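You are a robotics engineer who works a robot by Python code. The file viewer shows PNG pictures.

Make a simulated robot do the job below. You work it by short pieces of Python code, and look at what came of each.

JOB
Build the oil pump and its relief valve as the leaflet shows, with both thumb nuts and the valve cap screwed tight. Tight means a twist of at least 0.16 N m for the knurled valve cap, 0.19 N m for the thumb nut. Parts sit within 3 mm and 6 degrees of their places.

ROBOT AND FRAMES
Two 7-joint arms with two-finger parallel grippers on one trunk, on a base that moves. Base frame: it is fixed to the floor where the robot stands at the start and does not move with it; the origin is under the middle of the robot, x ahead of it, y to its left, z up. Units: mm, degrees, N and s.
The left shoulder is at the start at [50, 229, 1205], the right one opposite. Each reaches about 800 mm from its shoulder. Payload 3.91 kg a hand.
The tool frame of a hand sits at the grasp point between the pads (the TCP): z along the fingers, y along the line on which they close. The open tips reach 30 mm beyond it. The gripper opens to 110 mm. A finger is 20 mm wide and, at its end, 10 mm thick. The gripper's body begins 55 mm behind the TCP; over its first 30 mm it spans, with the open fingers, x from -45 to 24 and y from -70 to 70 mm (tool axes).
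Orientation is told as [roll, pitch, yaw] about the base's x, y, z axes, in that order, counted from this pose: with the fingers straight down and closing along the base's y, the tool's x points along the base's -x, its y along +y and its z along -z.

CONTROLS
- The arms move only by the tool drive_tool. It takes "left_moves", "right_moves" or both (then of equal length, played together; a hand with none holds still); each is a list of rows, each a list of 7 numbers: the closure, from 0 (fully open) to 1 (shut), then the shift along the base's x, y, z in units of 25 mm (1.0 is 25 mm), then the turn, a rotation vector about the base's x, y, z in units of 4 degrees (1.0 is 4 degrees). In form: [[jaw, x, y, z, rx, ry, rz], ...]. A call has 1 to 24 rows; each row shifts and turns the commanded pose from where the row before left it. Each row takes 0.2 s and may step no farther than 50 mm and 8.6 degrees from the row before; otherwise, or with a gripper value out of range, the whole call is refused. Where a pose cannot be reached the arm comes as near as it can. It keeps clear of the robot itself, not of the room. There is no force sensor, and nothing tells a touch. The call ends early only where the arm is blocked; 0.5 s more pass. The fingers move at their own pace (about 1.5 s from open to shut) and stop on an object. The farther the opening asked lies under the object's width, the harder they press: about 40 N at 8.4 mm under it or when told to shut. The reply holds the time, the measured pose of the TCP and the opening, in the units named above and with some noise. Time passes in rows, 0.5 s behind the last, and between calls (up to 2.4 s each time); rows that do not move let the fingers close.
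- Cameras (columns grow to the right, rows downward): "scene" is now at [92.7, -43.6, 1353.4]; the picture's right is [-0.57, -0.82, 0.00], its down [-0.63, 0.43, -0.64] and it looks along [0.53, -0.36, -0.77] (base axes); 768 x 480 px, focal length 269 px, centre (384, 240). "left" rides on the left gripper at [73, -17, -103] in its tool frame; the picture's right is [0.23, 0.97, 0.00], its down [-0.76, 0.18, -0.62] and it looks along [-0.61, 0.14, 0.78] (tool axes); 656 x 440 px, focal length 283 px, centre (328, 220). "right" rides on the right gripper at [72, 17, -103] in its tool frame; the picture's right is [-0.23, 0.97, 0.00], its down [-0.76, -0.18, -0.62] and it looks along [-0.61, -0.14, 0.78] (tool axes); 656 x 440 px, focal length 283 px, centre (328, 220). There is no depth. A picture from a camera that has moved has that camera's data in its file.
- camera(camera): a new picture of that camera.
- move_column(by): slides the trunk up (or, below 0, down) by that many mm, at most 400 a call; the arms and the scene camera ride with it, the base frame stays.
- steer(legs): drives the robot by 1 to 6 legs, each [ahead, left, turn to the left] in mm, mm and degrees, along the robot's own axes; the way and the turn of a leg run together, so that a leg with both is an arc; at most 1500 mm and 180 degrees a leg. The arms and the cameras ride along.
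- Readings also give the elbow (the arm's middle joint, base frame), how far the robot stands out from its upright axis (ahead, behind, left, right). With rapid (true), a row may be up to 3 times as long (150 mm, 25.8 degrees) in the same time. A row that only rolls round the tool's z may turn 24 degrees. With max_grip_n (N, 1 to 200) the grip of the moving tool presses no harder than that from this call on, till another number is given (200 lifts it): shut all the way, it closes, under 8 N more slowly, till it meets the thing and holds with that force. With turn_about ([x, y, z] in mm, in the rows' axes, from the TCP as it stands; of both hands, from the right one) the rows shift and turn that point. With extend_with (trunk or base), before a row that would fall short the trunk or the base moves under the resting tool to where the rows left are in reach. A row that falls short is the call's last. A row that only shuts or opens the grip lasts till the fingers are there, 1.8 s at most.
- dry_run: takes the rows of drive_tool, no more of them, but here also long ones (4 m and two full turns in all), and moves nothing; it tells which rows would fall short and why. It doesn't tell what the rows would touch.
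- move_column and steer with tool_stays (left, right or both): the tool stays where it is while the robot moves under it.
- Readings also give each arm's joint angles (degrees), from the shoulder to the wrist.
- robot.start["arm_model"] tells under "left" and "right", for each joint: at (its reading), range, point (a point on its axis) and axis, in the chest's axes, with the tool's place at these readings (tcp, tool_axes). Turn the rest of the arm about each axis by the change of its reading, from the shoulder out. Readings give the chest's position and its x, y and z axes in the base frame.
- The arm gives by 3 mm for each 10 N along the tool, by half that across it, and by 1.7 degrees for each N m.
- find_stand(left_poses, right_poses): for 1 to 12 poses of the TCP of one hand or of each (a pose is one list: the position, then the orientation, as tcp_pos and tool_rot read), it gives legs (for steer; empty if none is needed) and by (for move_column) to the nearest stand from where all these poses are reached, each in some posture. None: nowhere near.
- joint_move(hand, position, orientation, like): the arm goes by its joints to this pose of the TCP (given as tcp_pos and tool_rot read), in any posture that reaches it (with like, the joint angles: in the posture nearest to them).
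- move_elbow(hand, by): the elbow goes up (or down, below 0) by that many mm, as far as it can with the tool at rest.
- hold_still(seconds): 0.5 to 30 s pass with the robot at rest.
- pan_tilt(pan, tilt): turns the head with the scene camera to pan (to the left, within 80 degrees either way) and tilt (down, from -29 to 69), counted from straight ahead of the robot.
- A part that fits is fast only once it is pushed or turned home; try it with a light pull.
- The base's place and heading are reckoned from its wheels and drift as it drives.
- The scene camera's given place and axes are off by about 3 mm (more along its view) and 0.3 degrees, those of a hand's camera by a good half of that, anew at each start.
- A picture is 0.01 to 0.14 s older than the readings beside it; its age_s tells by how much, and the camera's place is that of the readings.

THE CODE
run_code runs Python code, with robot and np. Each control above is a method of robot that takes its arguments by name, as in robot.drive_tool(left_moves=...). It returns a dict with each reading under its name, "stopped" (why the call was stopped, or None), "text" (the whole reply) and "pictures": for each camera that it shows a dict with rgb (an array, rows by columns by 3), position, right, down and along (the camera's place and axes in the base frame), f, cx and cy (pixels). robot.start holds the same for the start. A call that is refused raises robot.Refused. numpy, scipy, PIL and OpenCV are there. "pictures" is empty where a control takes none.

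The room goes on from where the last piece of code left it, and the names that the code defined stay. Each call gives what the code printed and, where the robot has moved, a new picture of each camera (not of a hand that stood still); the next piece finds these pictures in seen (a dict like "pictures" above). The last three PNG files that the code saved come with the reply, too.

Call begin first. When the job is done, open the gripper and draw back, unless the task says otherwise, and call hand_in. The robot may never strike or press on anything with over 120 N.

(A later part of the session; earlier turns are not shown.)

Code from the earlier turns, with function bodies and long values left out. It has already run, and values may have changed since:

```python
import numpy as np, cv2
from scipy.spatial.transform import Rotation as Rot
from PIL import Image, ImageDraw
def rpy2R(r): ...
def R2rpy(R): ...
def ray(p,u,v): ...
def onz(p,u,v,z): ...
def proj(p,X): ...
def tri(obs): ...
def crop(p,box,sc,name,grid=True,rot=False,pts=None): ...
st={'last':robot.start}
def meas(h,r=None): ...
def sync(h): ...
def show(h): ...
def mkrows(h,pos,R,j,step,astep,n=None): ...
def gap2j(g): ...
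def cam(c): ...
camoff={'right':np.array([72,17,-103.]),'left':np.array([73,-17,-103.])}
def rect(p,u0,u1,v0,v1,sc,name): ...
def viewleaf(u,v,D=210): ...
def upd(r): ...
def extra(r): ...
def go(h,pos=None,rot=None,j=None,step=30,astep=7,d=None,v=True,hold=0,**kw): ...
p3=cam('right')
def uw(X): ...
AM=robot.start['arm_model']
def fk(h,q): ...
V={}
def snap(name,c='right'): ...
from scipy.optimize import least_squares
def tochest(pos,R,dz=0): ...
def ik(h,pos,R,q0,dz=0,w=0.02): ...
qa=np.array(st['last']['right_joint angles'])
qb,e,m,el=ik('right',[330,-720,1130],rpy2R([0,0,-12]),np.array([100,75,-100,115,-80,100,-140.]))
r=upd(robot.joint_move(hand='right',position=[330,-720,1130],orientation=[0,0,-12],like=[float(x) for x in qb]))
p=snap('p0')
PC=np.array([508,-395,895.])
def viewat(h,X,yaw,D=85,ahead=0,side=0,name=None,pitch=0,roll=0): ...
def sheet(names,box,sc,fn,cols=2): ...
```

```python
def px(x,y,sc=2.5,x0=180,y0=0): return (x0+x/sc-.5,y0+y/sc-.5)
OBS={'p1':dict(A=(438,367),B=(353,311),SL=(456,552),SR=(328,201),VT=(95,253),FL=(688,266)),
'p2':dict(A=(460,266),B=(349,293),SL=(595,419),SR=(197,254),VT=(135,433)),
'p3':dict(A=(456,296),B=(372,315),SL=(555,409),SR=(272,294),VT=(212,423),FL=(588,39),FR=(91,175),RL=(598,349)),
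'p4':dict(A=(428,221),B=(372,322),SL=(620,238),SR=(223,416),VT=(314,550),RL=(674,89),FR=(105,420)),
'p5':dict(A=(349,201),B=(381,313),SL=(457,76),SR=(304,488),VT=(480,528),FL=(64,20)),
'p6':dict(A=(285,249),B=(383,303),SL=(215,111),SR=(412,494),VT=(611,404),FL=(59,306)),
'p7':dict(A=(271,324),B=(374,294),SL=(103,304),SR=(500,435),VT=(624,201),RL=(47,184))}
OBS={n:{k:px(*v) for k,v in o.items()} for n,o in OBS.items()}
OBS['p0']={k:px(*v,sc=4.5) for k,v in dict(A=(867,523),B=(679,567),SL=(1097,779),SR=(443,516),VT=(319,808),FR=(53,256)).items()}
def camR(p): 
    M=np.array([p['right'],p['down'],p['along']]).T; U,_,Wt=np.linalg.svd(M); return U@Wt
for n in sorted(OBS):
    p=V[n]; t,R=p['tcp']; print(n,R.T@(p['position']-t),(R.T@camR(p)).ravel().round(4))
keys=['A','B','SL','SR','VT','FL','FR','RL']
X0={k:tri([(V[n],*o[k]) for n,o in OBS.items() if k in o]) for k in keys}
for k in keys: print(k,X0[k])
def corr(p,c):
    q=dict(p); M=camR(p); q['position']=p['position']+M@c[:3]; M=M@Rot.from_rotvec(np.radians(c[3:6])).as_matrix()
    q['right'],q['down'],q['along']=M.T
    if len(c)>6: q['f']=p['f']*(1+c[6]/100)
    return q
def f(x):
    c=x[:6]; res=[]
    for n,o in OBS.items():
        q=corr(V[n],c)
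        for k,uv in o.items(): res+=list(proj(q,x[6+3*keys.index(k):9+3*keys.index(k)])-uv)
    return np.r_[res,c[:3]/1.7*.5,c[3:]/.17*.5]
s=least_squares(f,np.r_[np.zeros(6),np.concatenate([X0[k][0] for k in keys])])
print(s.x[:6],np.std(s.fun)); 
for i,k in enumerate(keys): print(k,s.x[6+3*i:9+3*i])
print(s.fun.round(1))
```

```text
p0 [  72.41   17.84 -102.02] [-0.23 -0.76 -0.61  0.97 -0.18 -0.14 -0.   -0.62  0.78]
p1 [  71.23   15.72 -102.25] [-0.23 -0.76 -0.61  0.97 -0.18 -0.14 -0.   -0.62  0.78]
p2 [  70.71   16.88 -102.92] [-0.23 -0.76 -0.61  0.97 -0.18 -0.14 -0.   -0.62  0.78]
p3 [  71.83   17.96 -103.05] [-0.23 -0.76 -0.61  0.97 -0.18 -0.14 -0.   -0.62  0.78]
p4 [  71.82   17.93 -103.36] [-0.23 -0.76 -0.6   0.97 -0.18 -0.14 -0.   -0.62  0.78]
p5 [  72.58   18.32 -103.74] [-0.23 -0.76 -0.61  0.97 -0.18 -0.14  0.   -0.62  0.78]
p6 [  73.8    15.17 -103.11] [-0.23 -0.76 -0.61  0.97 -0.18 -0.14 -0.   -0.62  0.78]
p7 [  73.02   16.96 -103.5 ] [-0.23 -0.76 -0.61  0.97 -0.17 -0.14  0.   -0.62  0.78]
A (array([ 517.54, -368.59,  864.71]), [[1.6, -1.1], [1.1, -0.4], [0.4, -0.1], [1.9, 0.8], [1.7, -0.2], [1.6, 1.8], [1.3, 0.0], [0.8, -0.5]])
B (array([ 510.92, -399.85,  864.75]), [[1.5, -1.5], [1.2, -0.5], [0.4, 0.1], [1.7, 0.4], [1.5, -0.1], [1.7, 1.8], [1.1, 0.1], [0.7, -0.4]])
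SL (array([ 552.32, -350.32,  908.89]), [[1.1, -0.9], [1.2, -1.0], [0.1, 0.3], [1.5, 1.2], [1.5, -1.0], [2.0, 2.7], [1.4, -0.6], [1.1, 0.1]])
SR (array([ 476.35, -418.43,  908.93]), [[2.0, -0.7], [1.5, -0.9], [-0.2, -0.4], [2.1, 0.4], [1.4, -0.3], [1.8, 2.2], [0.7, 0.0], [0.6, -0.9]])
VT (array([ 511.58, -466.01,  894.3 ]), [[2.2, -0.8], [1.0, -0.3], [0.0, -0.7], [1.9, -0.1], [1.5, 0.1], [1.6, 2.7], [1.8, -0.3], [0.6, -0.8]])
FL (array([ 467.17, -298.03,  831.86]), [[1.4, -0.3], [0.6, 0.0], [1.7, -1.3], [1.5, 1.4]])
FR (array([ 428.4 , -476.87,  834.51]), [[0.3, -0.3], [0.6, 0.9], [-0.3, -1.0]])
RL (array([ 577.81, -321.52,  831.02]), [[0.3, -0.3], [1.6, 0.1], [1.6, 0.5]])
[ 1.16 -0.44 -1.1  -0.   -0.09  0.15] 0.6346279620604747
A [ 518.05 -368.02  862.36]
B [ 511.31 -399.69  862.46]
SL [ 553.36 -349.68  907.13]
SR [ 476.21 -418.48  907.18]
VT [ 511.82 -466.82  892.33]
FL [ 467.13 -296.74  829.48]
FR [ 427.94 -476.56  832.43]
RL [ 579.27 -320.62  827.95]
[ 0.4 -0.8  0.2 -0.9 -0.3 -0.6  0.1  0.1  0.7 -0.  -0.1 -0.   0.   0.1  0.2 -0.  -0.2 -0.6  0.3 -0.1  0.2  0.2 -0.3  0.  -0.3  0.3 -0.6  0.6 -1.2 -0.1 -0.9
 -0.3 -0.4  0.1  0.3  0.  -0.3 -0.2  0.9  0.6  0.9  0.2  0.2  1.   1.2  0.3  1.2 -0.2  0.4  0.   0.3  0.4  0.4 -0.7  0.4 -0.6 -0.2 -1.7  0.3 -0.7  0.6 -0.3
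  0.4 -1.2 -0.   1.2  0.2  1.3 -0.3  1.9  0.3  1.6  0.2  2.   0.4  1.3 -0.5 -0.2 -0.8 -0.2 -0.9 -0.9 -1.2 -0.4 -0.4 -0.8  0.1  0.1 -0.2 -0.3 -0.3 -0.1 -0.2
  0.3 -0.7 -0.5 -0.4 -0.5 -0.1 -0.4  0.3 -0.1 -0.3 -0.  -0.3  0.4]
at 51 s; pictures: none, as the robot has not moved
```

```python
print(robot.camera(camera='right')['text'])
go('right',[508,-395,970],[0,0,-100],astep=8.5,v=False)
go('right',[508,-395,970],[0,0,-12],astep=8.5)
ref=None
for i in range(10):
    r=robot.hold_still(seconds=0.5); p=cam('right')
    g=cv2.cvtColor(p['rgb'],cv2.COLOR_RGB2GRAY)[40:200,250:420].astype(np.float32)
    if ref is None: ref=g
    M=np.eye(2,3,dtype=np.float32); _,M=cv2.findTransformECC(ref,g,M,cv2.MOTION_TRANSLATION)
    print(r['time'],r['right_tcp_pos'],r['right_tool_rot'],r['chest position'],p['position'],proj(p,[518,-368,862]),M[:,2])
```

```text
taken
right t 56.1 pos [508.1, -395.6, 971.7] rot [0.4, -0.5, -11.7] gap 109.8 | cmd [ 508. -395.  970.] [  0.   0. -12.] | stop None
56.6 [508.2, -395.1, 971.7] [0.3, -0.5, -11.9] [32.8, -337.2, 1207.7] [ 440.9 -365.3 1073.2] [366.18 115.11] [-0. -0.]
57.1 [507.1, -395.8, 971.9] [0.3, -0.5, -11.9] [32.8, -337.1, 1207.7] [ 440.9 -365.1 1073.2] [365.96 115.17] [-0.12  0.05]
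57.6 [507.1, -395.8, 971.9] [0.3, -0.5, -11.9] [32.8, -337.2, 1207.7] [ 440.9 -365.1 1073.2] [365.96 115.17] [-0.09  0.04]
58.1 [507.1, -395.9, 971.9] [0.3, -0.5, -11.9] [32.8, -337.2, 1207.7] [ 440.9 -365.2 1073.2] [366.09 115.12] [-0.07  0.  ]
58.6 [507.1, -395.9, 971.9] [0.3, -0.5, -11.9] [32.8, -337.2, 1207.7] [ 440.9 -365.2 1073.2] [366.1  115.11] [-0.06 -0.  ]
59.1 [507.1, -395.9, 971.9] [0.3, -0.5, -11.9] [32.8, -337.2, 1207.7] [ 440.9 -365.2 1073.2] [366.1  115.11] [-0.06 -0.02]
59.6 [507.1, -395.9, 971.9] [0.3, -0.5, -11.9] [32.8, -337.2, 1207.7] [ 440.9 -365.2 1073.2] [366.1  115.12] [-0.04  0.03]
60.1 [507.1, -395.9, 971.9] [0.3, -0.5, -11.9] [32.8, -337.2, 1207.7] [ 440.9 -365.2 1073.2] [366.1 115.1] [-0.08 -0.01]
60.6 [507.1, -395.9, 971.9] [0.3, -0.5, -11.9] [32.8, -337.2, 1207.7] [ 440.9 -365.2 1073.2] [366.1  115.12] [-0.06  0.02]
61.2 [507.1, -395.9, 971.9] [0.3, -0.5, -11.9] [32.8, -337.2, 1207.7] [ 440.9 -365.2 1073.2] [366.1  115.11] [-0.07 -0.02]
at 61 s; pictures: scene, right
```

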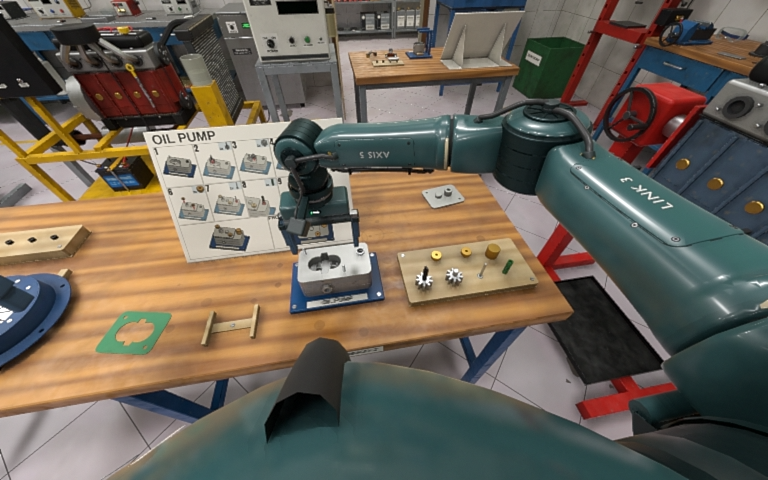

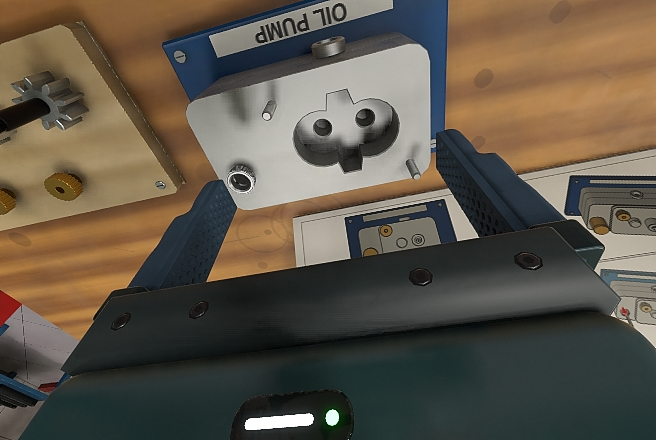

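```python
CC={'right':s.x[:6].copy()}
PT={k:s.x[6+3*i:9+3*i] for i,k in enumerate(keys)}
print('notch corner',tri([(corr(V['p0'],CC['right']),*px(793,397,4.5)),(corr(V['p4'],CC['right']),*px(314,225)),(corr(V['p5'],CC['right']),*px(255,295)),(corr(V['p7'],CC['right']),*px(331,434))]))
def Rz(a): return Rot.from_euler('z',a,degrees=True).as_matrix()
def ortho(p,c,yaw,hu,hw,sc,name=None,pts=None,step=10):
    # picture up = local +u, picture left = local +w
    W,H=int(2*hw*sc),int(2*hu*sc)
    ww,uu=np.meshgrid(hw-(np.arange(W)+.5)/sc,hu-(np.arange(H)+.5)/sc)
    Rm=Rz(yaw); X=np.array(c)+uu[...,None]*Rm[:,0]+ww[...,None]*Rm[:,1]
    q=proj(p,X).astype(np.float32)
    im=Image.fromarray(cv2.remap(p['rgb'],q[...,0],q[...,1],cv2.INTER_CUBIC)); d=ImageDraw.Draw(im)
    for w in range(-int(hw//step)*step,int(hw)+1,step):
        x=(hw-w)*sc; d.line([(x,0),(x,8)],fill=(255,0,0)); d.text((x+2,8),str(w),fill=(255,0,0))
    for u in range(-int(hu//step)*step,int(hu)+1,step):
        y=(hu-u)*sc; d.line([(0,y),(8,y)],fill=(255,0,0)); d.text((10,y-4),str(u),fill=(255,0,0))
    if pts is not None:
        for Xp in pts:
            u_,v_=proj(p,Xp); l=Rm.T@(onz(p,u_,v_,c[2])-c); x=(hw-l[1])*sc;y=(hu-l[0])*sc
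            d.ellipse([x-1,y-1,x+1,y+1],fill=(255,0,0))
    if name: im.save(name)
    return im
c0=(PT['A']+PT['B'])/2; c0[2]=884
ortho(corr(V['p0'],CC['right']),c0,-12,65,110,6,'a.png');ortho(corr(V['p7'],CC['right']),c0,-12,65,110,6,'b.png')
for k in keys: print(k,Rz(-12).T@(PT[k]-c0))
```

```text
notch corner (array([ 487.62, -371.96,  886.1 ]), [[-1.4, -0.8], [0.7, 0.7], [-0.1, -0.1], [-1.1, 0.2]])
A [  0.    16.19 -21.64]
B [ -0.   -16.19 -21.54]
SL [30.74 41.47 23.13]
SR [-30.43 -41.86  23.18]
VT [ 14.45 -81.75   8.33]
FL [-64.62  75.32 -54.52]
FR [ -65.57 -108.71  -51.57]
RL [ 50.03  75.28 -56.05]
at 61 s; pictures: a.png, b.png
```

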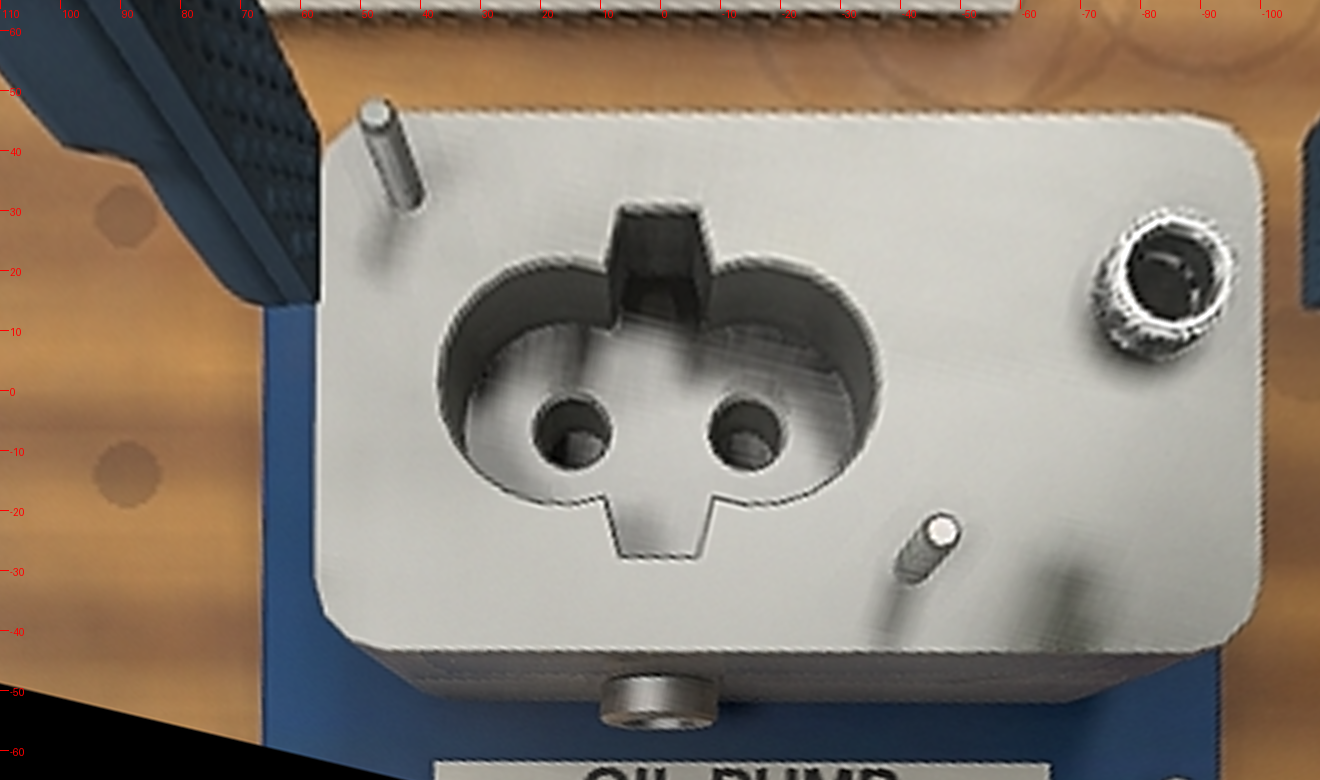

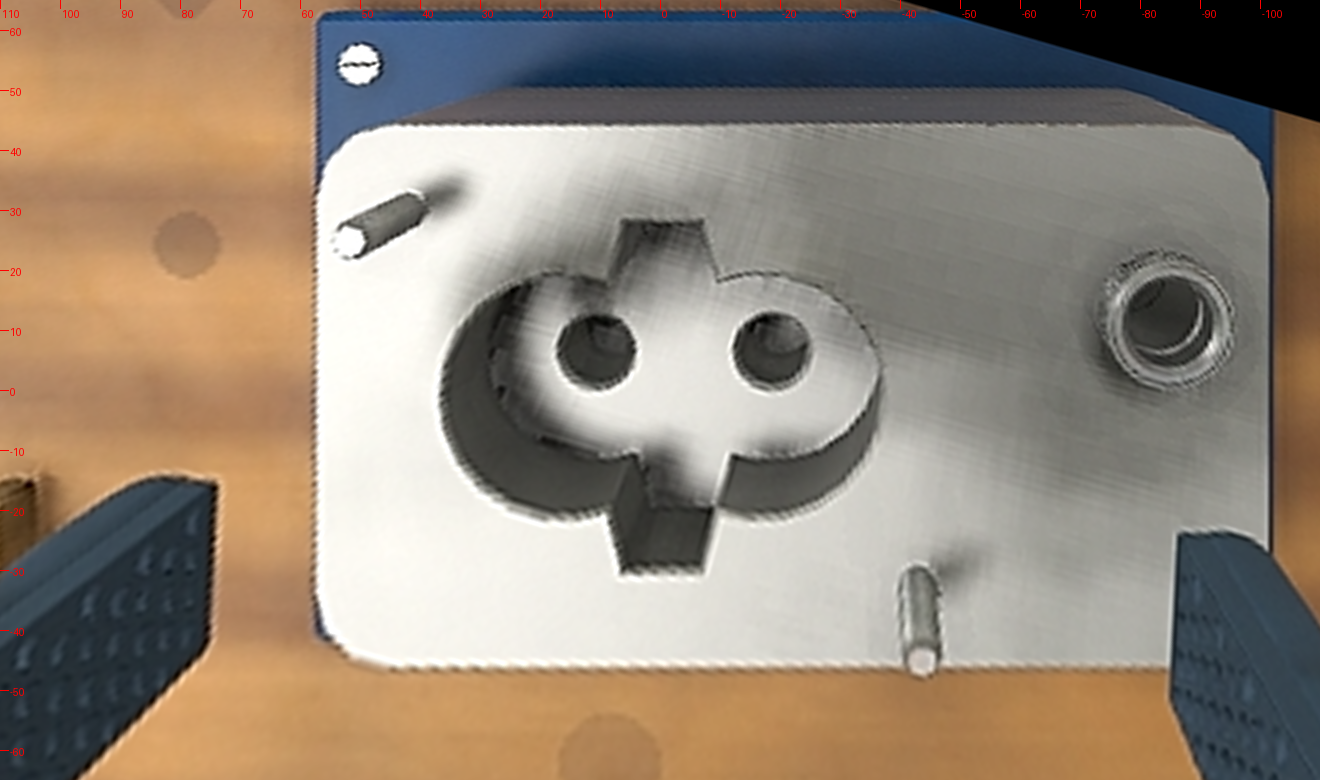

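```python
from scipy.ndimage import map_coordinates, gaussian_filter
# nominal camera in tool frame
def nomcam(h):
    p=robot.start['pictures'][h]; m=AM[h]; Rt=rpy2R(robot.start[h+'_tool_rot'])
    return Rt.T@camR(p)
acc=[V[n]['tcp'][1].T@camR(V[n]) for n in OBS]; RTC={'right':Rot.from_matrix(np.array(acc)).mean().as_matrix(),'left':nomcam('left')}
camoff['right']=np.mean([V[n]['tcp'][1].T@(V[n]['position']-V[n]['tcp'][0]) for n in OBS],0); print(camoff['right'],RTC['right'].T.round(4))
def toolof(p,h='right'):
    R=camR(p)@RTC[h].T; return p['position']-R@camoff[h],R
def fmask(p,gap,h='right',extra=None):
    t,R=toolof(p,h); m=np.zeros(p['rgb'].shape[:2],np.uint8)
    for sg in(1,-1):
        P_=[[x,sg*(gap/2+y),z] for x in(-11,11) for y,z in((-1,31),(11,31),(-1,-55),(24,-55),(19,5))]
        cv2.fillConvexPoly(m,cv2.convexHull(proj(p,t+np.array(P_)@R.T).astype(np.int32)),1)
    poly=[[0,440],[0,400],[55,370],[98,288],[552,222],[605,245],[656,330],[656,440]] if h=='right' else [[0,440],[0,250],[88,222],[560,296],[625,380],[656,400],[656,440]]
    cv2.fillPoly(m,[np.array(poly)],1)
    if extra is not None:
        for E in extra: cv2.fillConvexPoly(m,cv2.convexHull(proj(p,E).astype(np.int32)),1)
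    return cv2.dilate(m,np.ones((7,7),np.uint8))
def circ(c,r,a0=0,a1=360,n=24):
    a=np.radians(a0+(a1-a0)*(np.arange(n)+.5)/n); return np.array(c)+r*np.c_[np.cos(a),np.sin(a),0*a],np.c_[-np.sin(a),np.cos(a),0*a]
def seg(a,b,n=12):
    a=np.array(a,float);b=np.array(b,float);t=(np.arange(n)+.5)/n; return a+t[:,None]*(b-a),np.tile((b-a)/np.linalg.norm(b-a),(n,1))
def cat(L): return np.concatenate([l[0] for l in L]),np.concatenate([l[1] for l in L])
def edges(p,X,T,rg=3,mask=None,thr=5,img=None,sign=0):
    g=img if img is not None else p['rgb'].astype(np.float32)
    if g.ndim==2: g=g[...,None]
    q=proj(p,X); t=proj(p,X+T*.1)-q; t/=np.linalg.norm(t,axis=1)[:,None]; n=np.c_[t[:,1],-t[:,0]]
    ss=np.arange(-rg-1,rg+1.01,.25)
    pr=0
    for o in(-1,0,1):
        S_=q[:,None]+ss[None,:,None]*n[:,None]+o*t[:,None]
        pr=pr+np.stack([map_coordinates(g[...,k],[S_[...,1],S_[...,0]],order=1,mode='nearest') for k in range(g.shape[2])],-1)/3
    d=pr[:,6:]-pr[:,:-6]; sc=ss[3:-3]
    G=np.sqrt((d**2).mean(-1)) if sign==0 else np.maximum(0,sign*d.mean(-1))
    i=np.argmax(G*np.exp(-.5*(sc/(1.5*rg))**2),1); ok=(i>0)&(i<len(sc)-1)&(G.max(1)>thr)
    off=np.zeros(len(q))
    for k in range(len(q)):
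        lo,hi=max(0,i[k]-4),min(len(sc),i[k]+5); w=np.maximum(0,G[k,lo:hi]-.6*G[k,i[k]])+1e-9; off[k]=(w*sc[lo:hi]).sum()/w.sum()
    H,W=g.shape[:2]; ok&=(q[:,0]>4)&(q[:,0]<W-5)&(q[:,1]>4)&(q[:,1]<H-5)
    if mask is not None: ok&=mask[np.clip(q[:,1].astype(int),0,H-1),np.clip(q[:,0].astype(int),0,W-1)]==0
    return q+off[:,None]*n,n,ok
def pumpmodel(s,parts='all'):
    uf,ub,wl,wr,c,Rp,un,rb,zb,su,sw,sz,sr,vu,vw,vz,vr=s
    L=[seg([uf,-86,0],[uf,42,0],30),seg([ub,-86,0],[ub,42,0],30),seg([-30,wl,0],[30,wl,0],18),seg([-30,wr,0],[30,wr,0],18)]
    if parts!='outer':
        L+=[circ([0,c,0],Rp,-12,192,24),circ([0,-c,0],Rp,168,372,24),seg([un,-5,0],[un,5,0],5),seg([-un,-5,0],[-un,5,0],5)]
    if parts=='all':
        L+=[circ([0,c,zb],rb,n=16),circ([0,-c,zb],rb,n=16),circ([su,sw,sz],sr,n=10),circ([-su,-sw,sz],sr,n=10),circ([vu,vw,vz],vr,n=16)]
    return cat(L)
SH=np.array([-44.8,44.8,57,-100,16.2,20.3,29,7,-23,30.6,41.7,21.6,2.6,14.5,-81.8,7,7.])
PP=np.array([*c0[:2],885.5,-12.0])
def place(M,pp): R=Rz(pp[3]); return M[0]@R.T+pp[:3],M[1]@R.T
def vcorr(p,e,h='right'):
    # world shift + rotation about TCP
    q=dict(p); t,_=toolof(p,h); Rr_=Rot.from_rotvec(np.radians(e[3:6])).as_matrix()
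    q['position']=t+Rr_@(p['position']-t)+e[:3]
    for k in('right','down','along'): q[k]=Rr_@p[k]
    return q
names=sorted(OBS); nv=len(names)
x=np.r_[CC['right'],0,PP,SH,np.zeros(6*nv)]
def unpack(x): return x[:7],x[7:11],x[11:28],x[28:].reshape(-1,6)
for it,rg in enumerate([4,3,2,2]):
    c,pp,sh,E=unpack(x); X,T=place(pumpmodel(sh),pp); Ms=[]
    for n,e in zip(names,E): Ms.append(edges(corr(vcorr(V[n],e),c),X,T,rg,fmask(V[n],110)))
    def f(x):
        c,pp,sh,E=unpack(x); X,T=place(pumpmodel(sh),pp); res=[]
        for n,e,(m,nn,ok) in zip(names,E,Ms):
            r_=((proj(corr(vcorr(V[n],e),c),X)-m)*nn).sum(1)[ok]/.4; res.append(np.sign(r_)*np.sqrt(np.log1p(r_**2)))
        return np.r_[np.concatenate(res),c[:3]/1.7,c[3:6]/.2,c[6]/.3,(E/[.6,.6,.6,.12,.12,.12]).ravel()]
    s=least_squares(f,x,max_nfev=15); x=s.x; print(s.cost,len(s.fun))
c,pp,sh,E=unpack(x); print(c,pp,sh,sep='\n'); print(E)
X,T=place(pumpmodel(sh),pp)
crop(corr(vcorr(V['p0'],E[0]),c),(180,20,460,220),5,'a.png',pts=X)
```

```text
[  72.17   17.1  -102.99] [[-0.23  0.97 -0.  ]
 [-0.76 -0.18 -0.62]
 [-0.61 -0.14  0.78]]
453.71599771385263 1759
406.0519714136392 1769
383.1010666126358 1770
383.94443071831114 1770
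[ 0.66 -0.11 -0.09 -0.02  0.05  0.05  0.44]
[ 514.68 -384.24  888.54  -11.99]
[-43.65  43.88  55.72 -97.98  15.78  20.03  28.65   6.98 -21.86  30.03  40.98  21.18   1.88  14.29 -79.98   7.26   7.11]
[[-0.42  0.12  0.77 -0.07  0.01  0.01]
 [-0.06  0.11 -0.3  -0.06  0.07  0.  ]
 [-0.17  0.2  -0.08 -0.11 -0.05 -0.05]
 [-0.1  -0.49 -0.07 -0.06 -0.02 -0.04]
 [ 0.66 -0.23 -0.25 -0.04 -0.12  0.07]
 [ 0.34  0.34 -0.47 -0.03 -0.11  0.04]
 [-0.62 -0.45  0.54 -0.04 -0.06  0.12]
 [ 0.37  0.41 -0.13  0.   -0.06 -0.16]]
at 61 s; pictures: a.png
```

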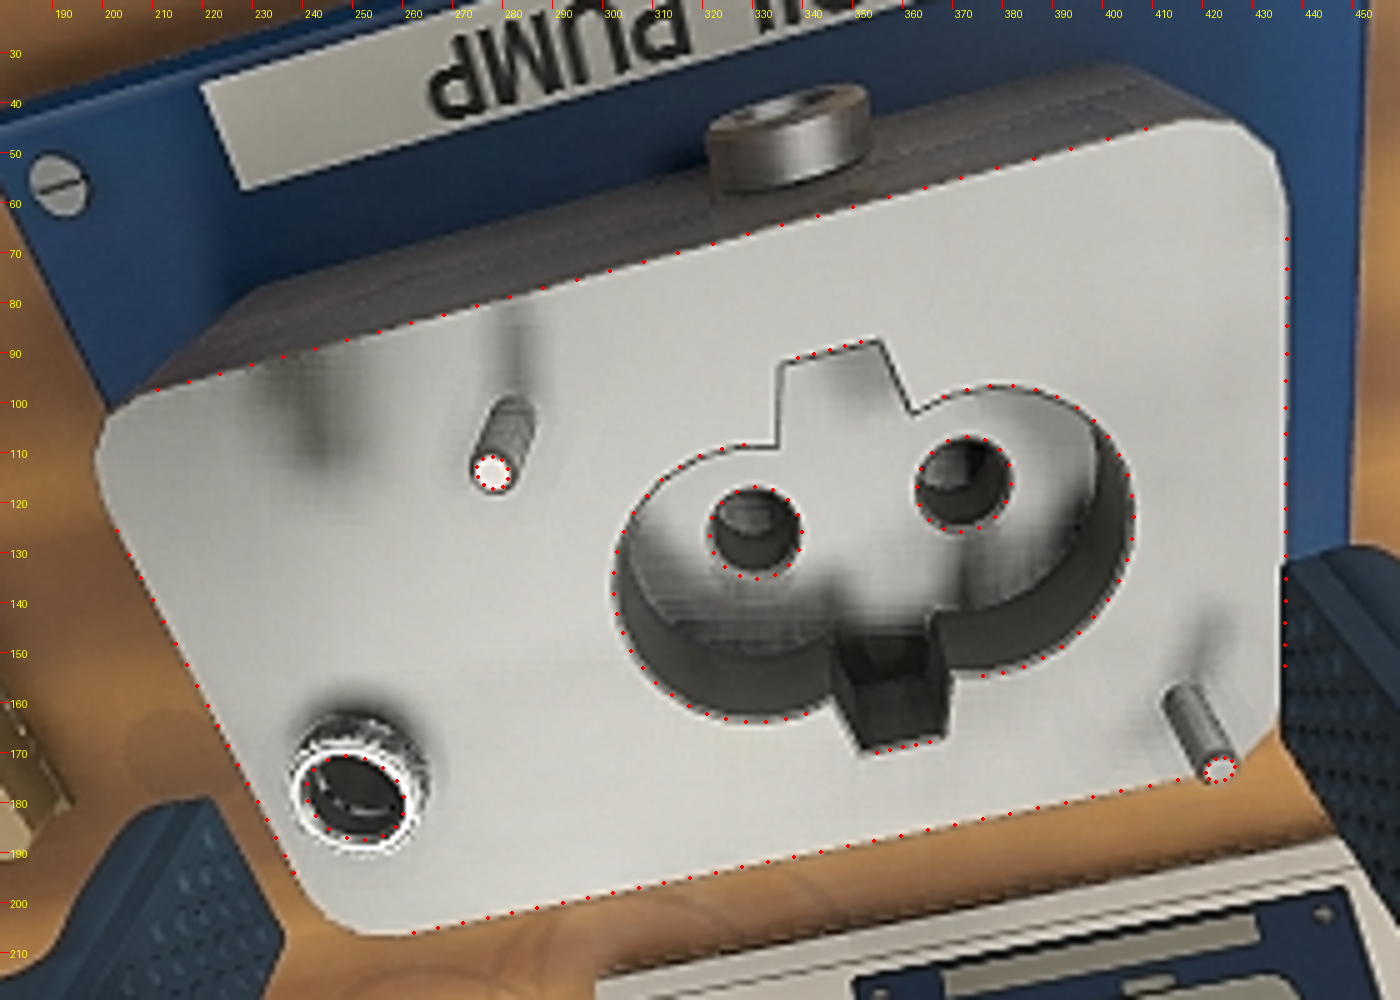

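```python
CC['right']=c.copy(); PP=pp.copy(); SH=sh.copy()
def C(p,h='right'): return corr(p,CC[h])
def PL(u,w,z=0): return PP[:3]+Rz(PP[3])@np.array([u,w,z],float)
TC=np.array([425,-620,865.])
go('right',[430,-600,1000],[0,0,-12],v=False)
viewat('right',TC,-12,95,0,0,name='t0'); show('right')
viewat('right',TC,-102,95,0,0,name='t1')
viewat('right',TC,-192,95,0,0,name='t2')
TC2=np.array([408,-720,865.])
viewat('right',TC2,-192,95,0,0,name='t3')
viewat('right',TC2,-102,95,0,0,name='t4')
viewat('right',TC2,-12,95,0,0,name='t5'); print(st['last']['right_joint angles'])
sheet(['t0','t1'],(170,0,490,240),2.5,'a.png'); sheet(['t2','t3','t4','t5'],(170,0,490,240),2.5,'b.png')
```

```text
right t 64.0 pos [422.3, -620.7, 961.5] rot [0.3, -0.4, -11.9] gap 109.8 | cmd [ 425. -620.  960.] [  0.   0. -12.] | stop None
[83.9, 61.1, -93.3, 104.3, -95.0, 81.8, -136.5]
at 77 s; pictures: scene, right, a.png, b.png
```

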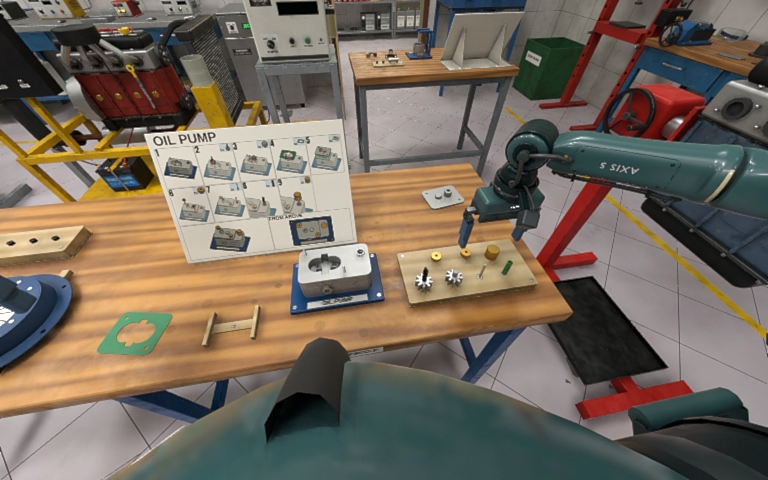

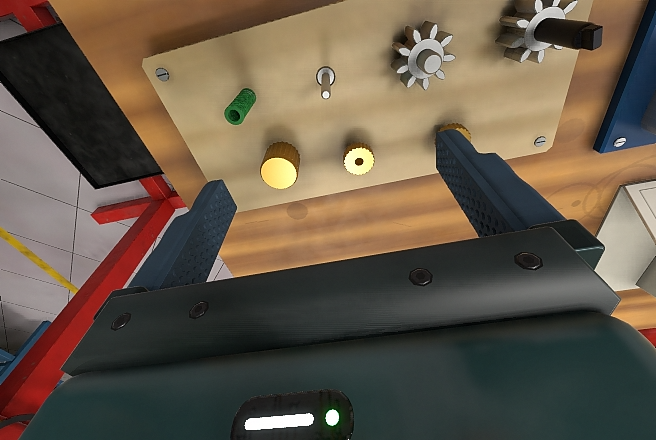

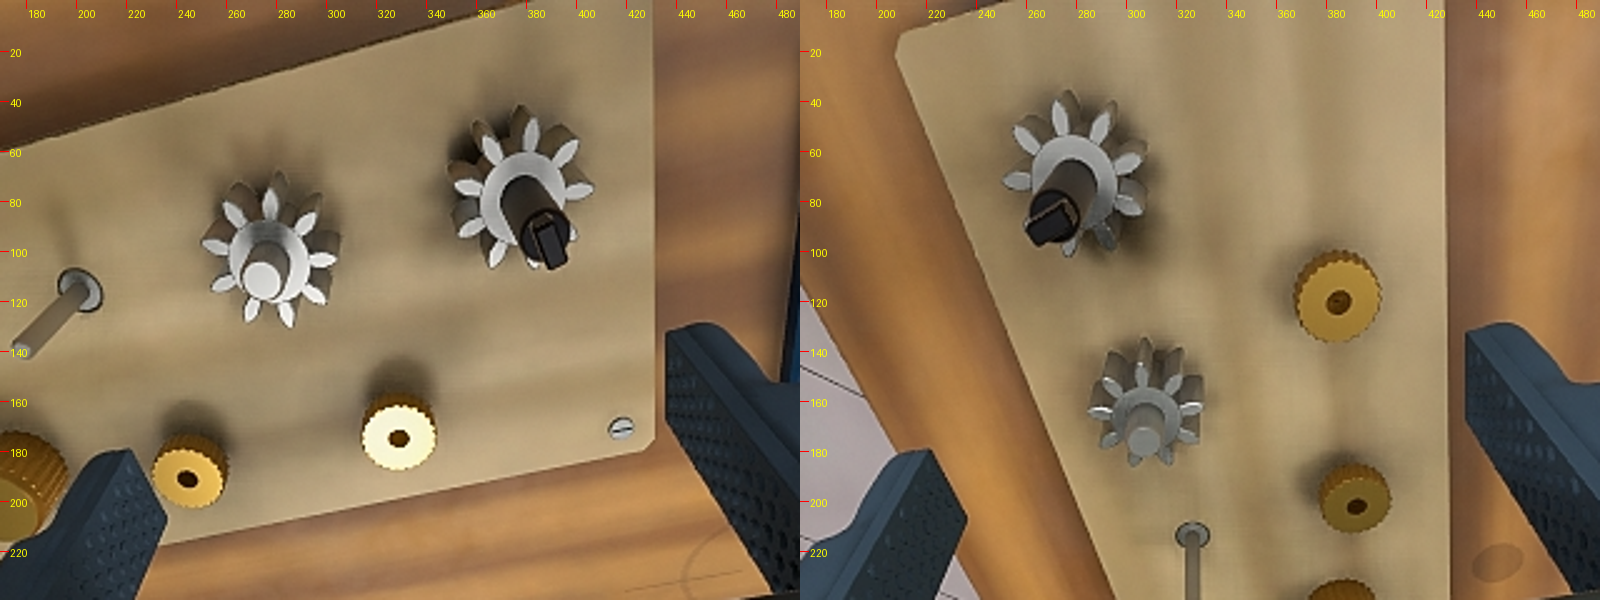

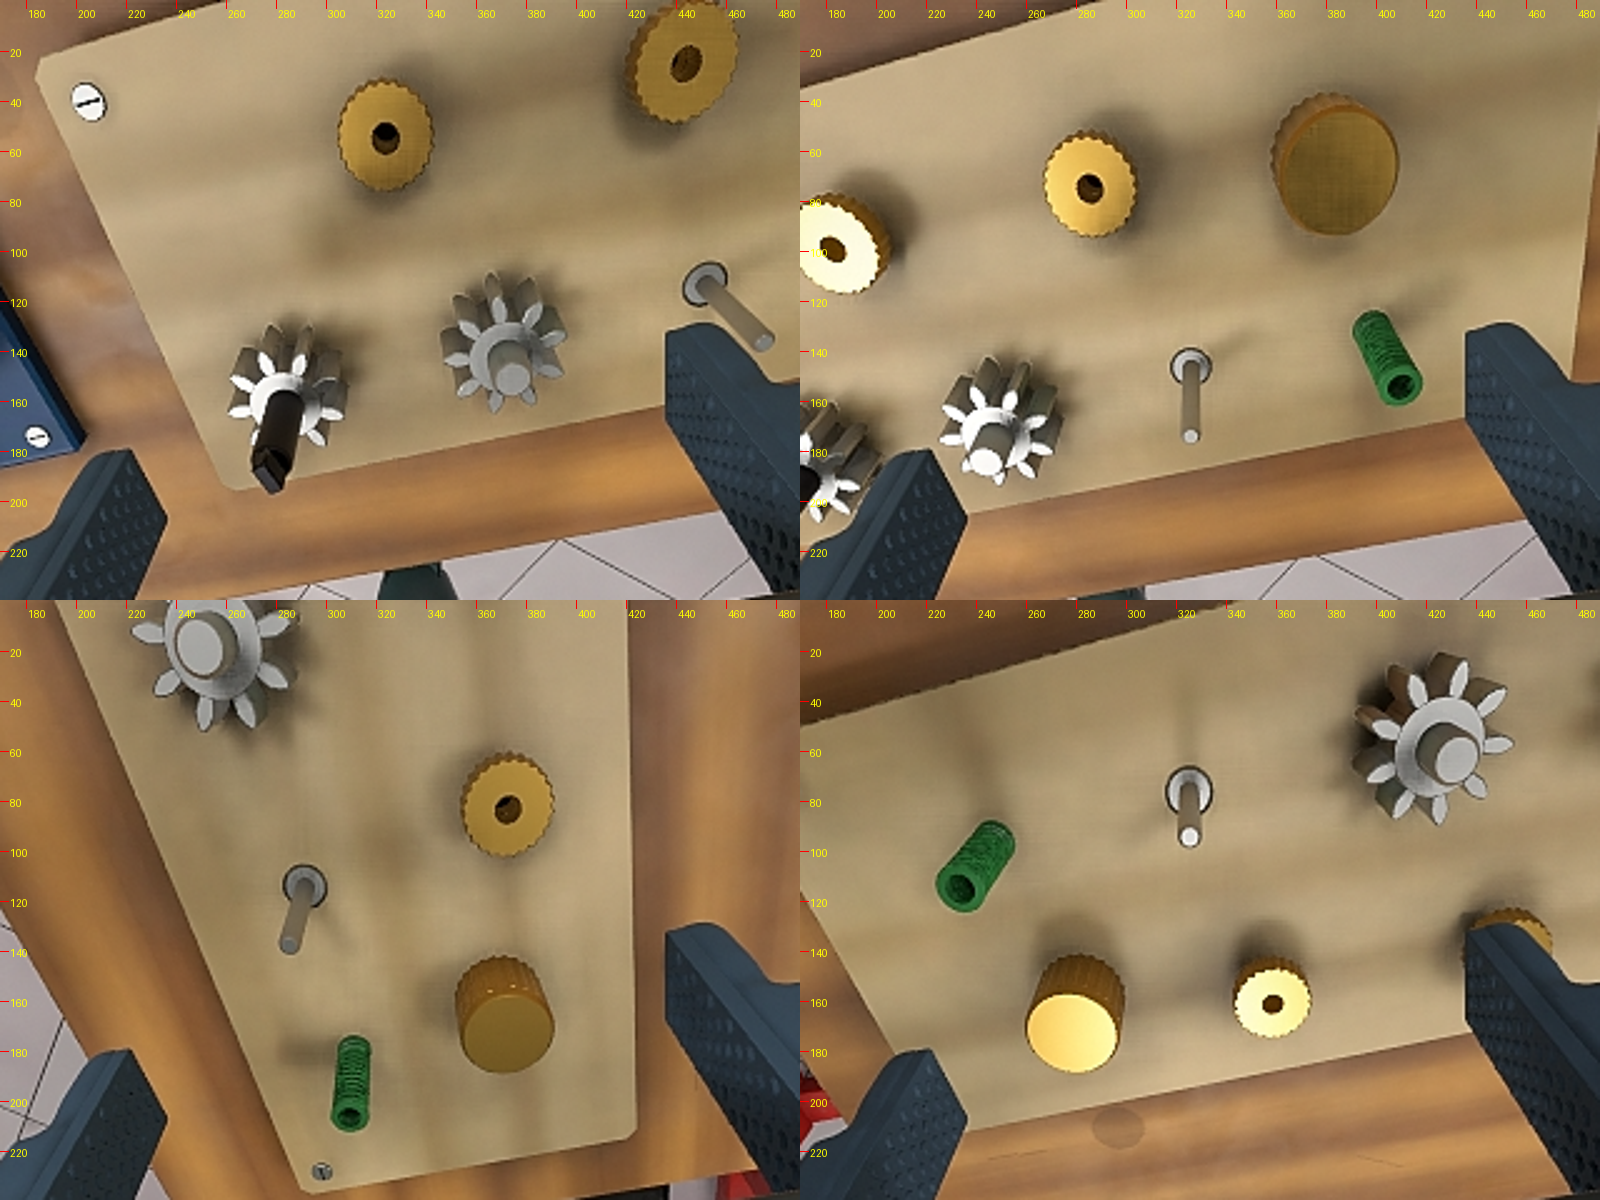

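```python
TO={'t0':dict(drv=(550,245),idl=(261,281),plt=(21,350),plb=(80,290),n1=(399,438),n2=(188,479),scr=(621,428)),
't1':dict(drv=(249,224),idl=(344,442),plb=(392,535),n1=(538,302),n2=(557,506)),
't2':dict(drv=(270,473),idl=(513,378),plt=(764,342),plb=(705,284),n1=(386,138),n2=(686,63),scr=(88,102)),
't3':dict(idl=(186,462),plt=(391,436),plb=(391,366),spr=(601,386),n1=(33,250),n2=(290,188),cap=(540,172)),
't4':dict(idl=(199,47),plt=(289,345),plb=(305,286),spr=(350,516),n2=(508,210),cap=(507,433)),
't5':dict(idl=(656,160),plt=(390,237),plb=(389,190),spr=(159,289),n2=(472,404),cap=(273,433))}
TP={}
for k in ['drv','idl','plt','plb','spr','n1','n2','cap','scr']:
    X,e=tri([(C(V[n]),*px(*o[k],x0=170)) for n,o in TO.items() if k in o]); TP[k]=X; print(k,X,e)
print('gear tooth',tri([(C(V['t0']),*px(335,259,x0=170)),(C(V['t2']),*px(447,366,x0=170))]))
def join(ims,fn,cols=3):
    w,h=ims[0].size; rows=(len(ims)+cols-1)//cols
    o=Image.new('RGB',(w*cols,h*rows))
    for i,im in enumerate(ims): o.paste(im,((i%cols)*w,(i//cols)*h))
    o.save(fn)
join([ortho(C(V[n]),[*TP[k][:2],868],-12,26,26,10) for k in('drv','idl') for n in('t0','t1','t2')],'a.png')
```

```text
drv [ 412.26 -577.15  899.29] [[-1.2, -1.6], [2.4, 0.4], [-1.4, 1.1]]
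idl [ 397.72 -645.82  875.44] [[-0.0, -0.7], [1.0, 0.8], [-0.9, 1.9], [0.2, -0.6], [1.2, -0.9], [-0.4, -0.4]]
plt [ 384.45 -709.36  885.48] [[-0.1, 0.1], [-0.6, 1.9], [0.1, -0.6], [1.1, -0.4], [-0.5, 0.0]]
plb [ 384.11 -709.34  838.94] [[-0.0, -0.7], [0.9, 0.5], [-1.0, 1.4], [0.4, -0.2], [0.7, -0.5], [-0.3, 0.0]]
spr [ 371.81 -767.59  882.11] [[-0.0, 0.1], [0.3, 0.1], [0.1, -0.3]]
n1 [ 465.08 -637.38  856.83] [[-0.2, -0.6], [1.0, 0.9], [-1.3, 1.7], [0.1, -0.9]]
n2 [ 448.48 -710.02  857.06] [[-0.3, -0.5], [0.5, 0.8], [-1.0, 2.0], [0.1, -0.8], [1.1, -1.0], [-0.1, -0.2]]
cap [ 426.04 -769.57  866.67] [[-0.5, 0.6], [0.8, -0.0], [-0.5, -0.4]]
scr [ 504.79 -568.26  839.53] [[-0.3, -0.1], [-0.5, 0.0]]
gear tooth (array([ 404.44, -629.12,  861.97]), [[-0.8, 0.0], [-0.7, -0.0]])
at 77 s; pictures: a.png
```

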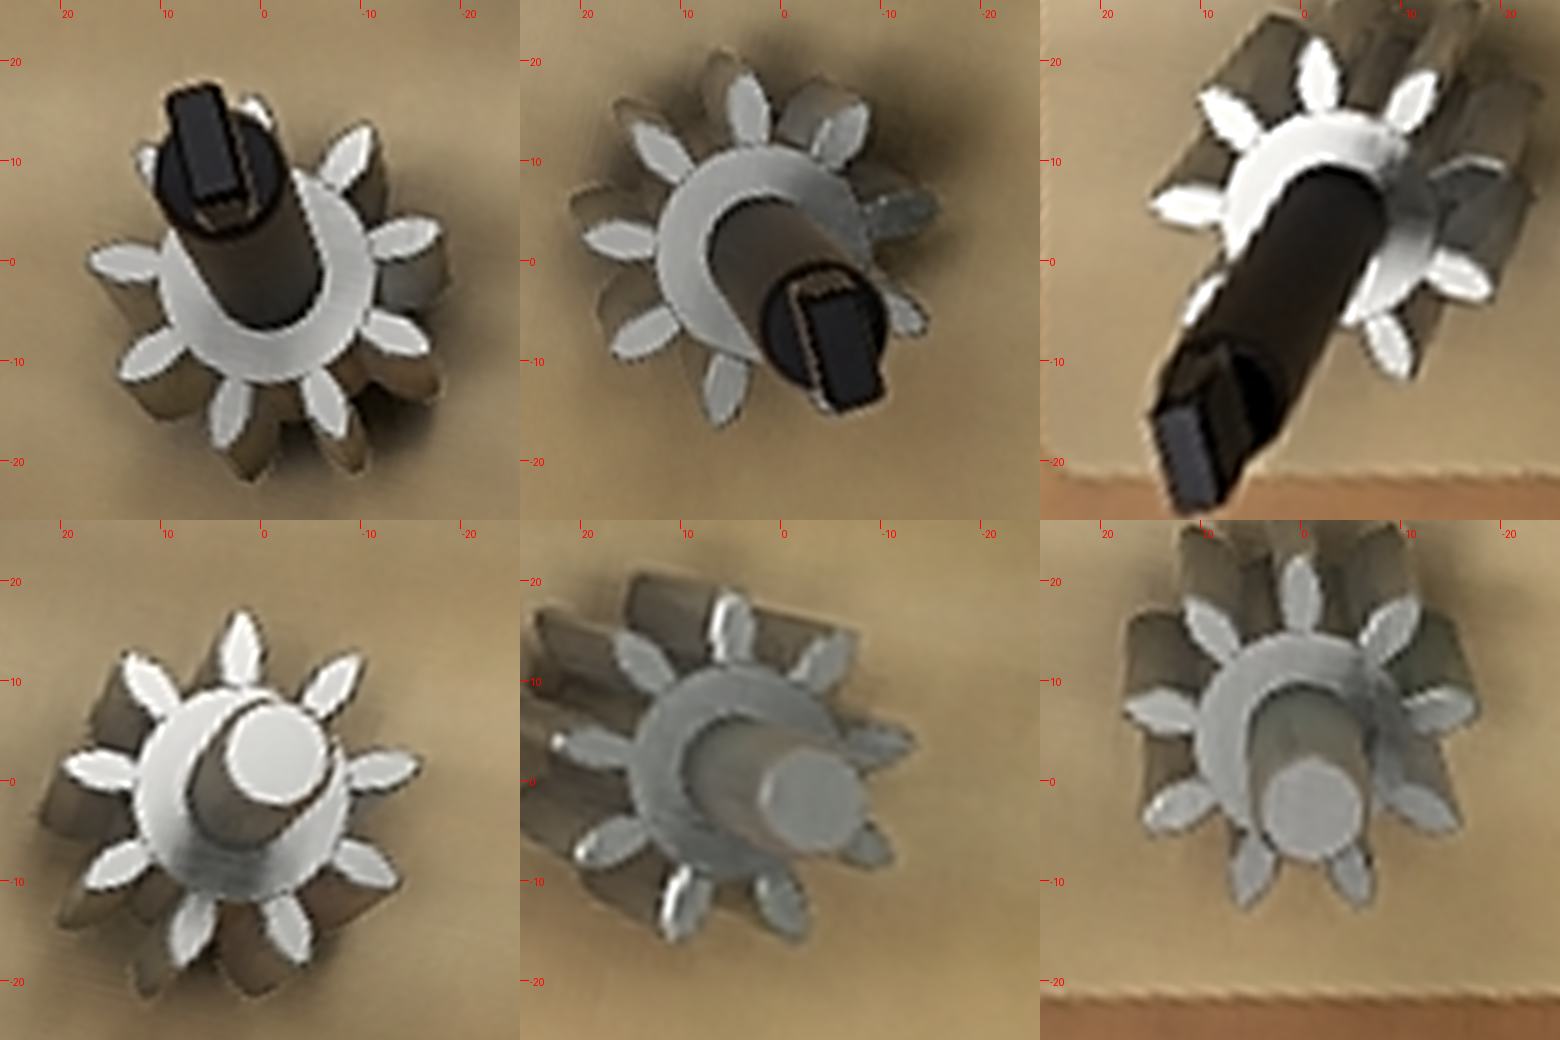

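```python
def toolray(p,u,v,h='right'):
    t,R=toolof(p,h); o,d=ray(C(p,h),u,v); return R.T@(o-t),R.T@d
p=V['t5']
crop(p,(180,110,480,260),5,'a.png')
for (u,v,y) in[(236.5,207,-55),(222,180,-55),(436,133,55),(436,168,55)]:
    o,d=toolray(p,u,v); print(o+d*(y-o[1])/d[1])
rect(p3,0.6,0.9,0.0,0.3,9,'b.png')
```

```text
[ -9.25 -55.    29.48]
[  9.05 -55.    29.47]
[11.65 55.   24.69]
[-6.8  55.   24.57]
at 77 s; pictures: a.png, b.png
```

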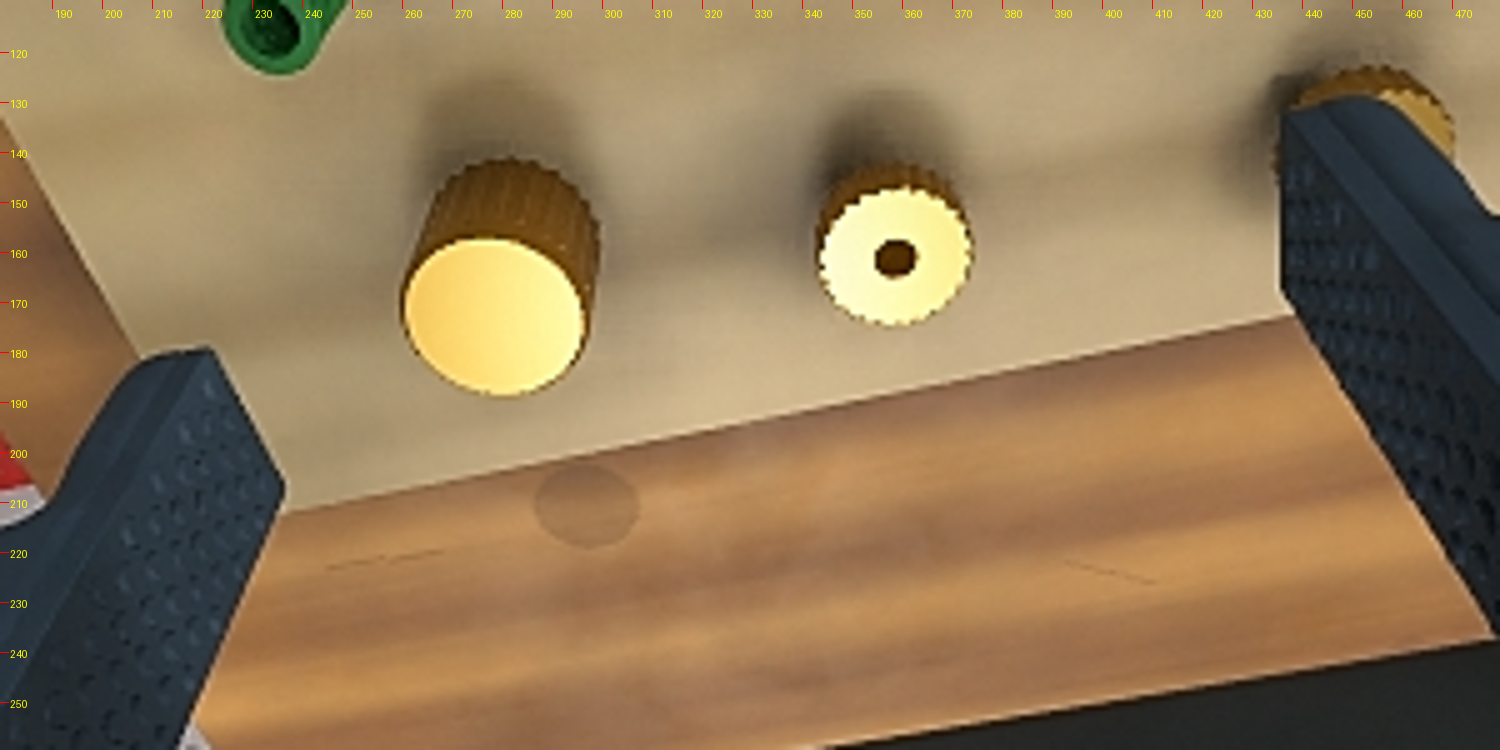

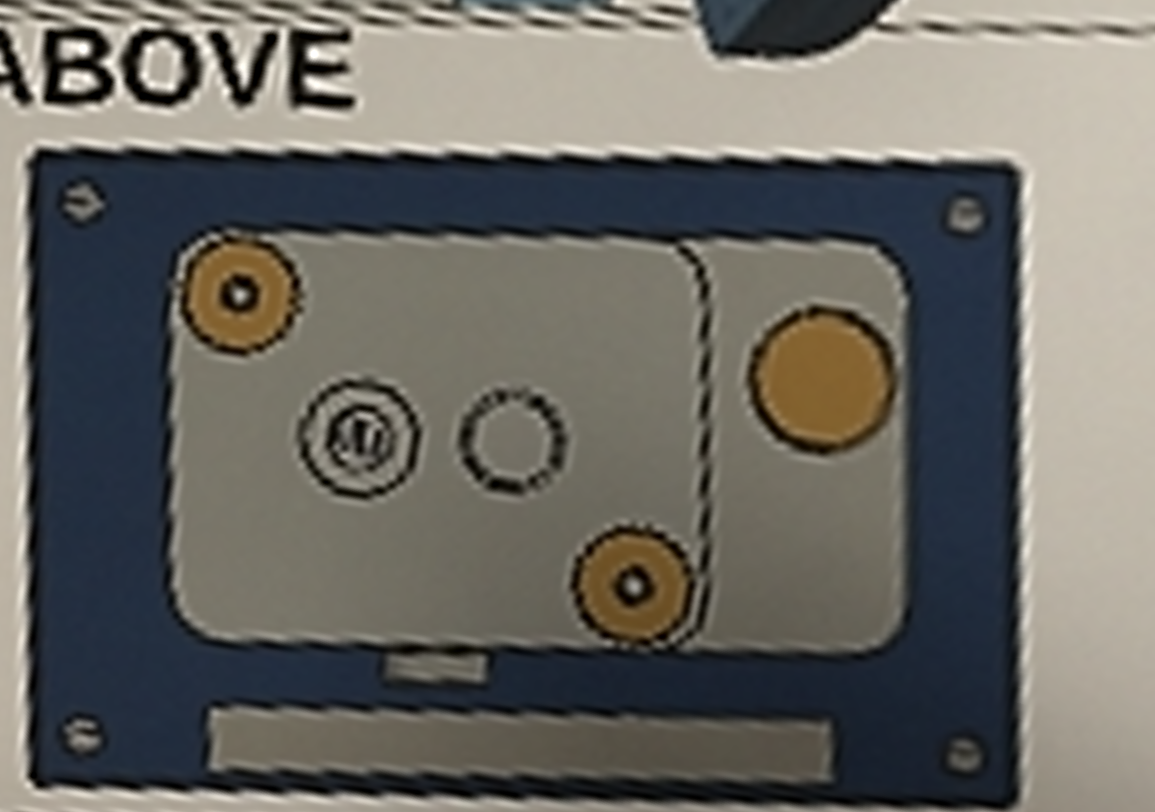

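```python
def gearmodel(g):
    rh,rc,ea,eb=g; L=[]
    for k in range(9):
        a=np.radians(np.linspace(-105,105,8)); P_=np.c_[rc+ea*np.cos(a),eb*np.sin(a),0*a]; T_=np.c_[-ea*np.sin(a),eb*np.cos(a),0*a]; T_/=np.linalg.norm(T_,axis=1)[:,None]
        R=Rz(40*k); L.append((P_@R.T,T_@R.T)); L.append(circ([0,0,0],rh,40*k+12,40*k+28,2))
    return cat(L)
def rob(r_): return np.sign(r_)*np.sqrt(np.log1p(r_**2))
def fitmodel(views,model,x0,sig,rgs=(3,2,1.5),masks=None,sign=0,ve=0.5,thr=5):
    # model(x)->(X,T) in world ; views are corrected pictures; ve: per-view shift prior
    x0=np.array(x0,float); sig=np.array(sig,float); n=len(x0); nv=len(views)
    x=np.r_[x0,np.zeros(3*nv if ve else 0)]
    for rg in rgs:
        X,T=model(x[:n]); sh=(lambda x,i: x[n+3*i:n+3*i+3]) if ve else (lambda x,i:0)
        Ms=[edges(p,X+sh(x,i),T,rg,None if masks is None else masks[i],sign=sign,thr=thr,img=p.get('img')) for i,p in enumerate(views)]
        def f(x):
            X,T=model(x[:n]); res=[rob(((proj(p,X+sh(x,i))-m)*nn).sum(1)[ok]/.5) for i,(p,(m,nn,ok)) in enumerate(zip(views,Ms))]
            return np.r_[np.concatenate(res),(x[:n]-x0)/sig,x[n:]/(ve or 1)]
        s=least_squares(f,x,max_nfev=30); x=s.x
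    st['fit']=(sum(m[2].sum() for m in Ms),np.sqrt(2*s.cost/len(s.fun)),x[n:].reshape(-1,3))
    return x[:n]
def cyl(c,r,z0,z1,n=12): return np.r_[circ([c[0],c[1],z0],r,n=n)[0],circ([c[0],c[1],z1],r,n=n)[0]]
GS=np.array([11,14.7,3.8,2.0]); G={}
for k,ph,ns,top in(('idl',-12,['t0','t1','t2','t3','t5'],876),('drv',-7.5,['t0','t1','t2'],900)):
    vs=[C(V[n]) for n in ns]; ms=[fmask(p,110,extra=[cyl(TP[k],5,862,top)]) for p in vs]
    x=fitmodel(vs,lambda x:place(gearmodel(x[4:]),x[:4]),[*TP[k][:2],861,ph,*GS],[3,3,3,5,1,1,1,1],masks=ms,sign=0)
    print(k,x,st['fit']); G[k]=x[:4]; GS=x[4:]
    if k=='idl': GSi=GS.copy()
crop(vs[0],(240,30,420,140),8,'a.png',pts=np.r_[place(gearmodel(GSi),G['idl'])[0],place(gearmodel(GS),G['drv'])[0]])
```

```text
idl [ 397.92 -645.62  860.5   -11.99   11.13   14.24    3.99    1.91] (np.int64(379), np.float64(0.48539043079521493), array([[ 0.29, -0.08,  0.07],
       [-0.5 ,  0.8 ,  0.12],
       [ 0.45, -0.93, -0.41],
       [-0.48,  0.21,  0.32],
       [ 0.24,  0.01, -0.12]]))
drv [ 412.29 -577.11  859.78   -6.93   11.17   14.26    4.      1.91] (np.int64(204), np.float64(0.4650961274017382), array([[ 0.59,  0.08,  0.18],
       [-0.63,  0.6 ,  0.18],
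       [ 0.05, -0.68, -0.39]]))
at 77 s; pictures: a.png
```

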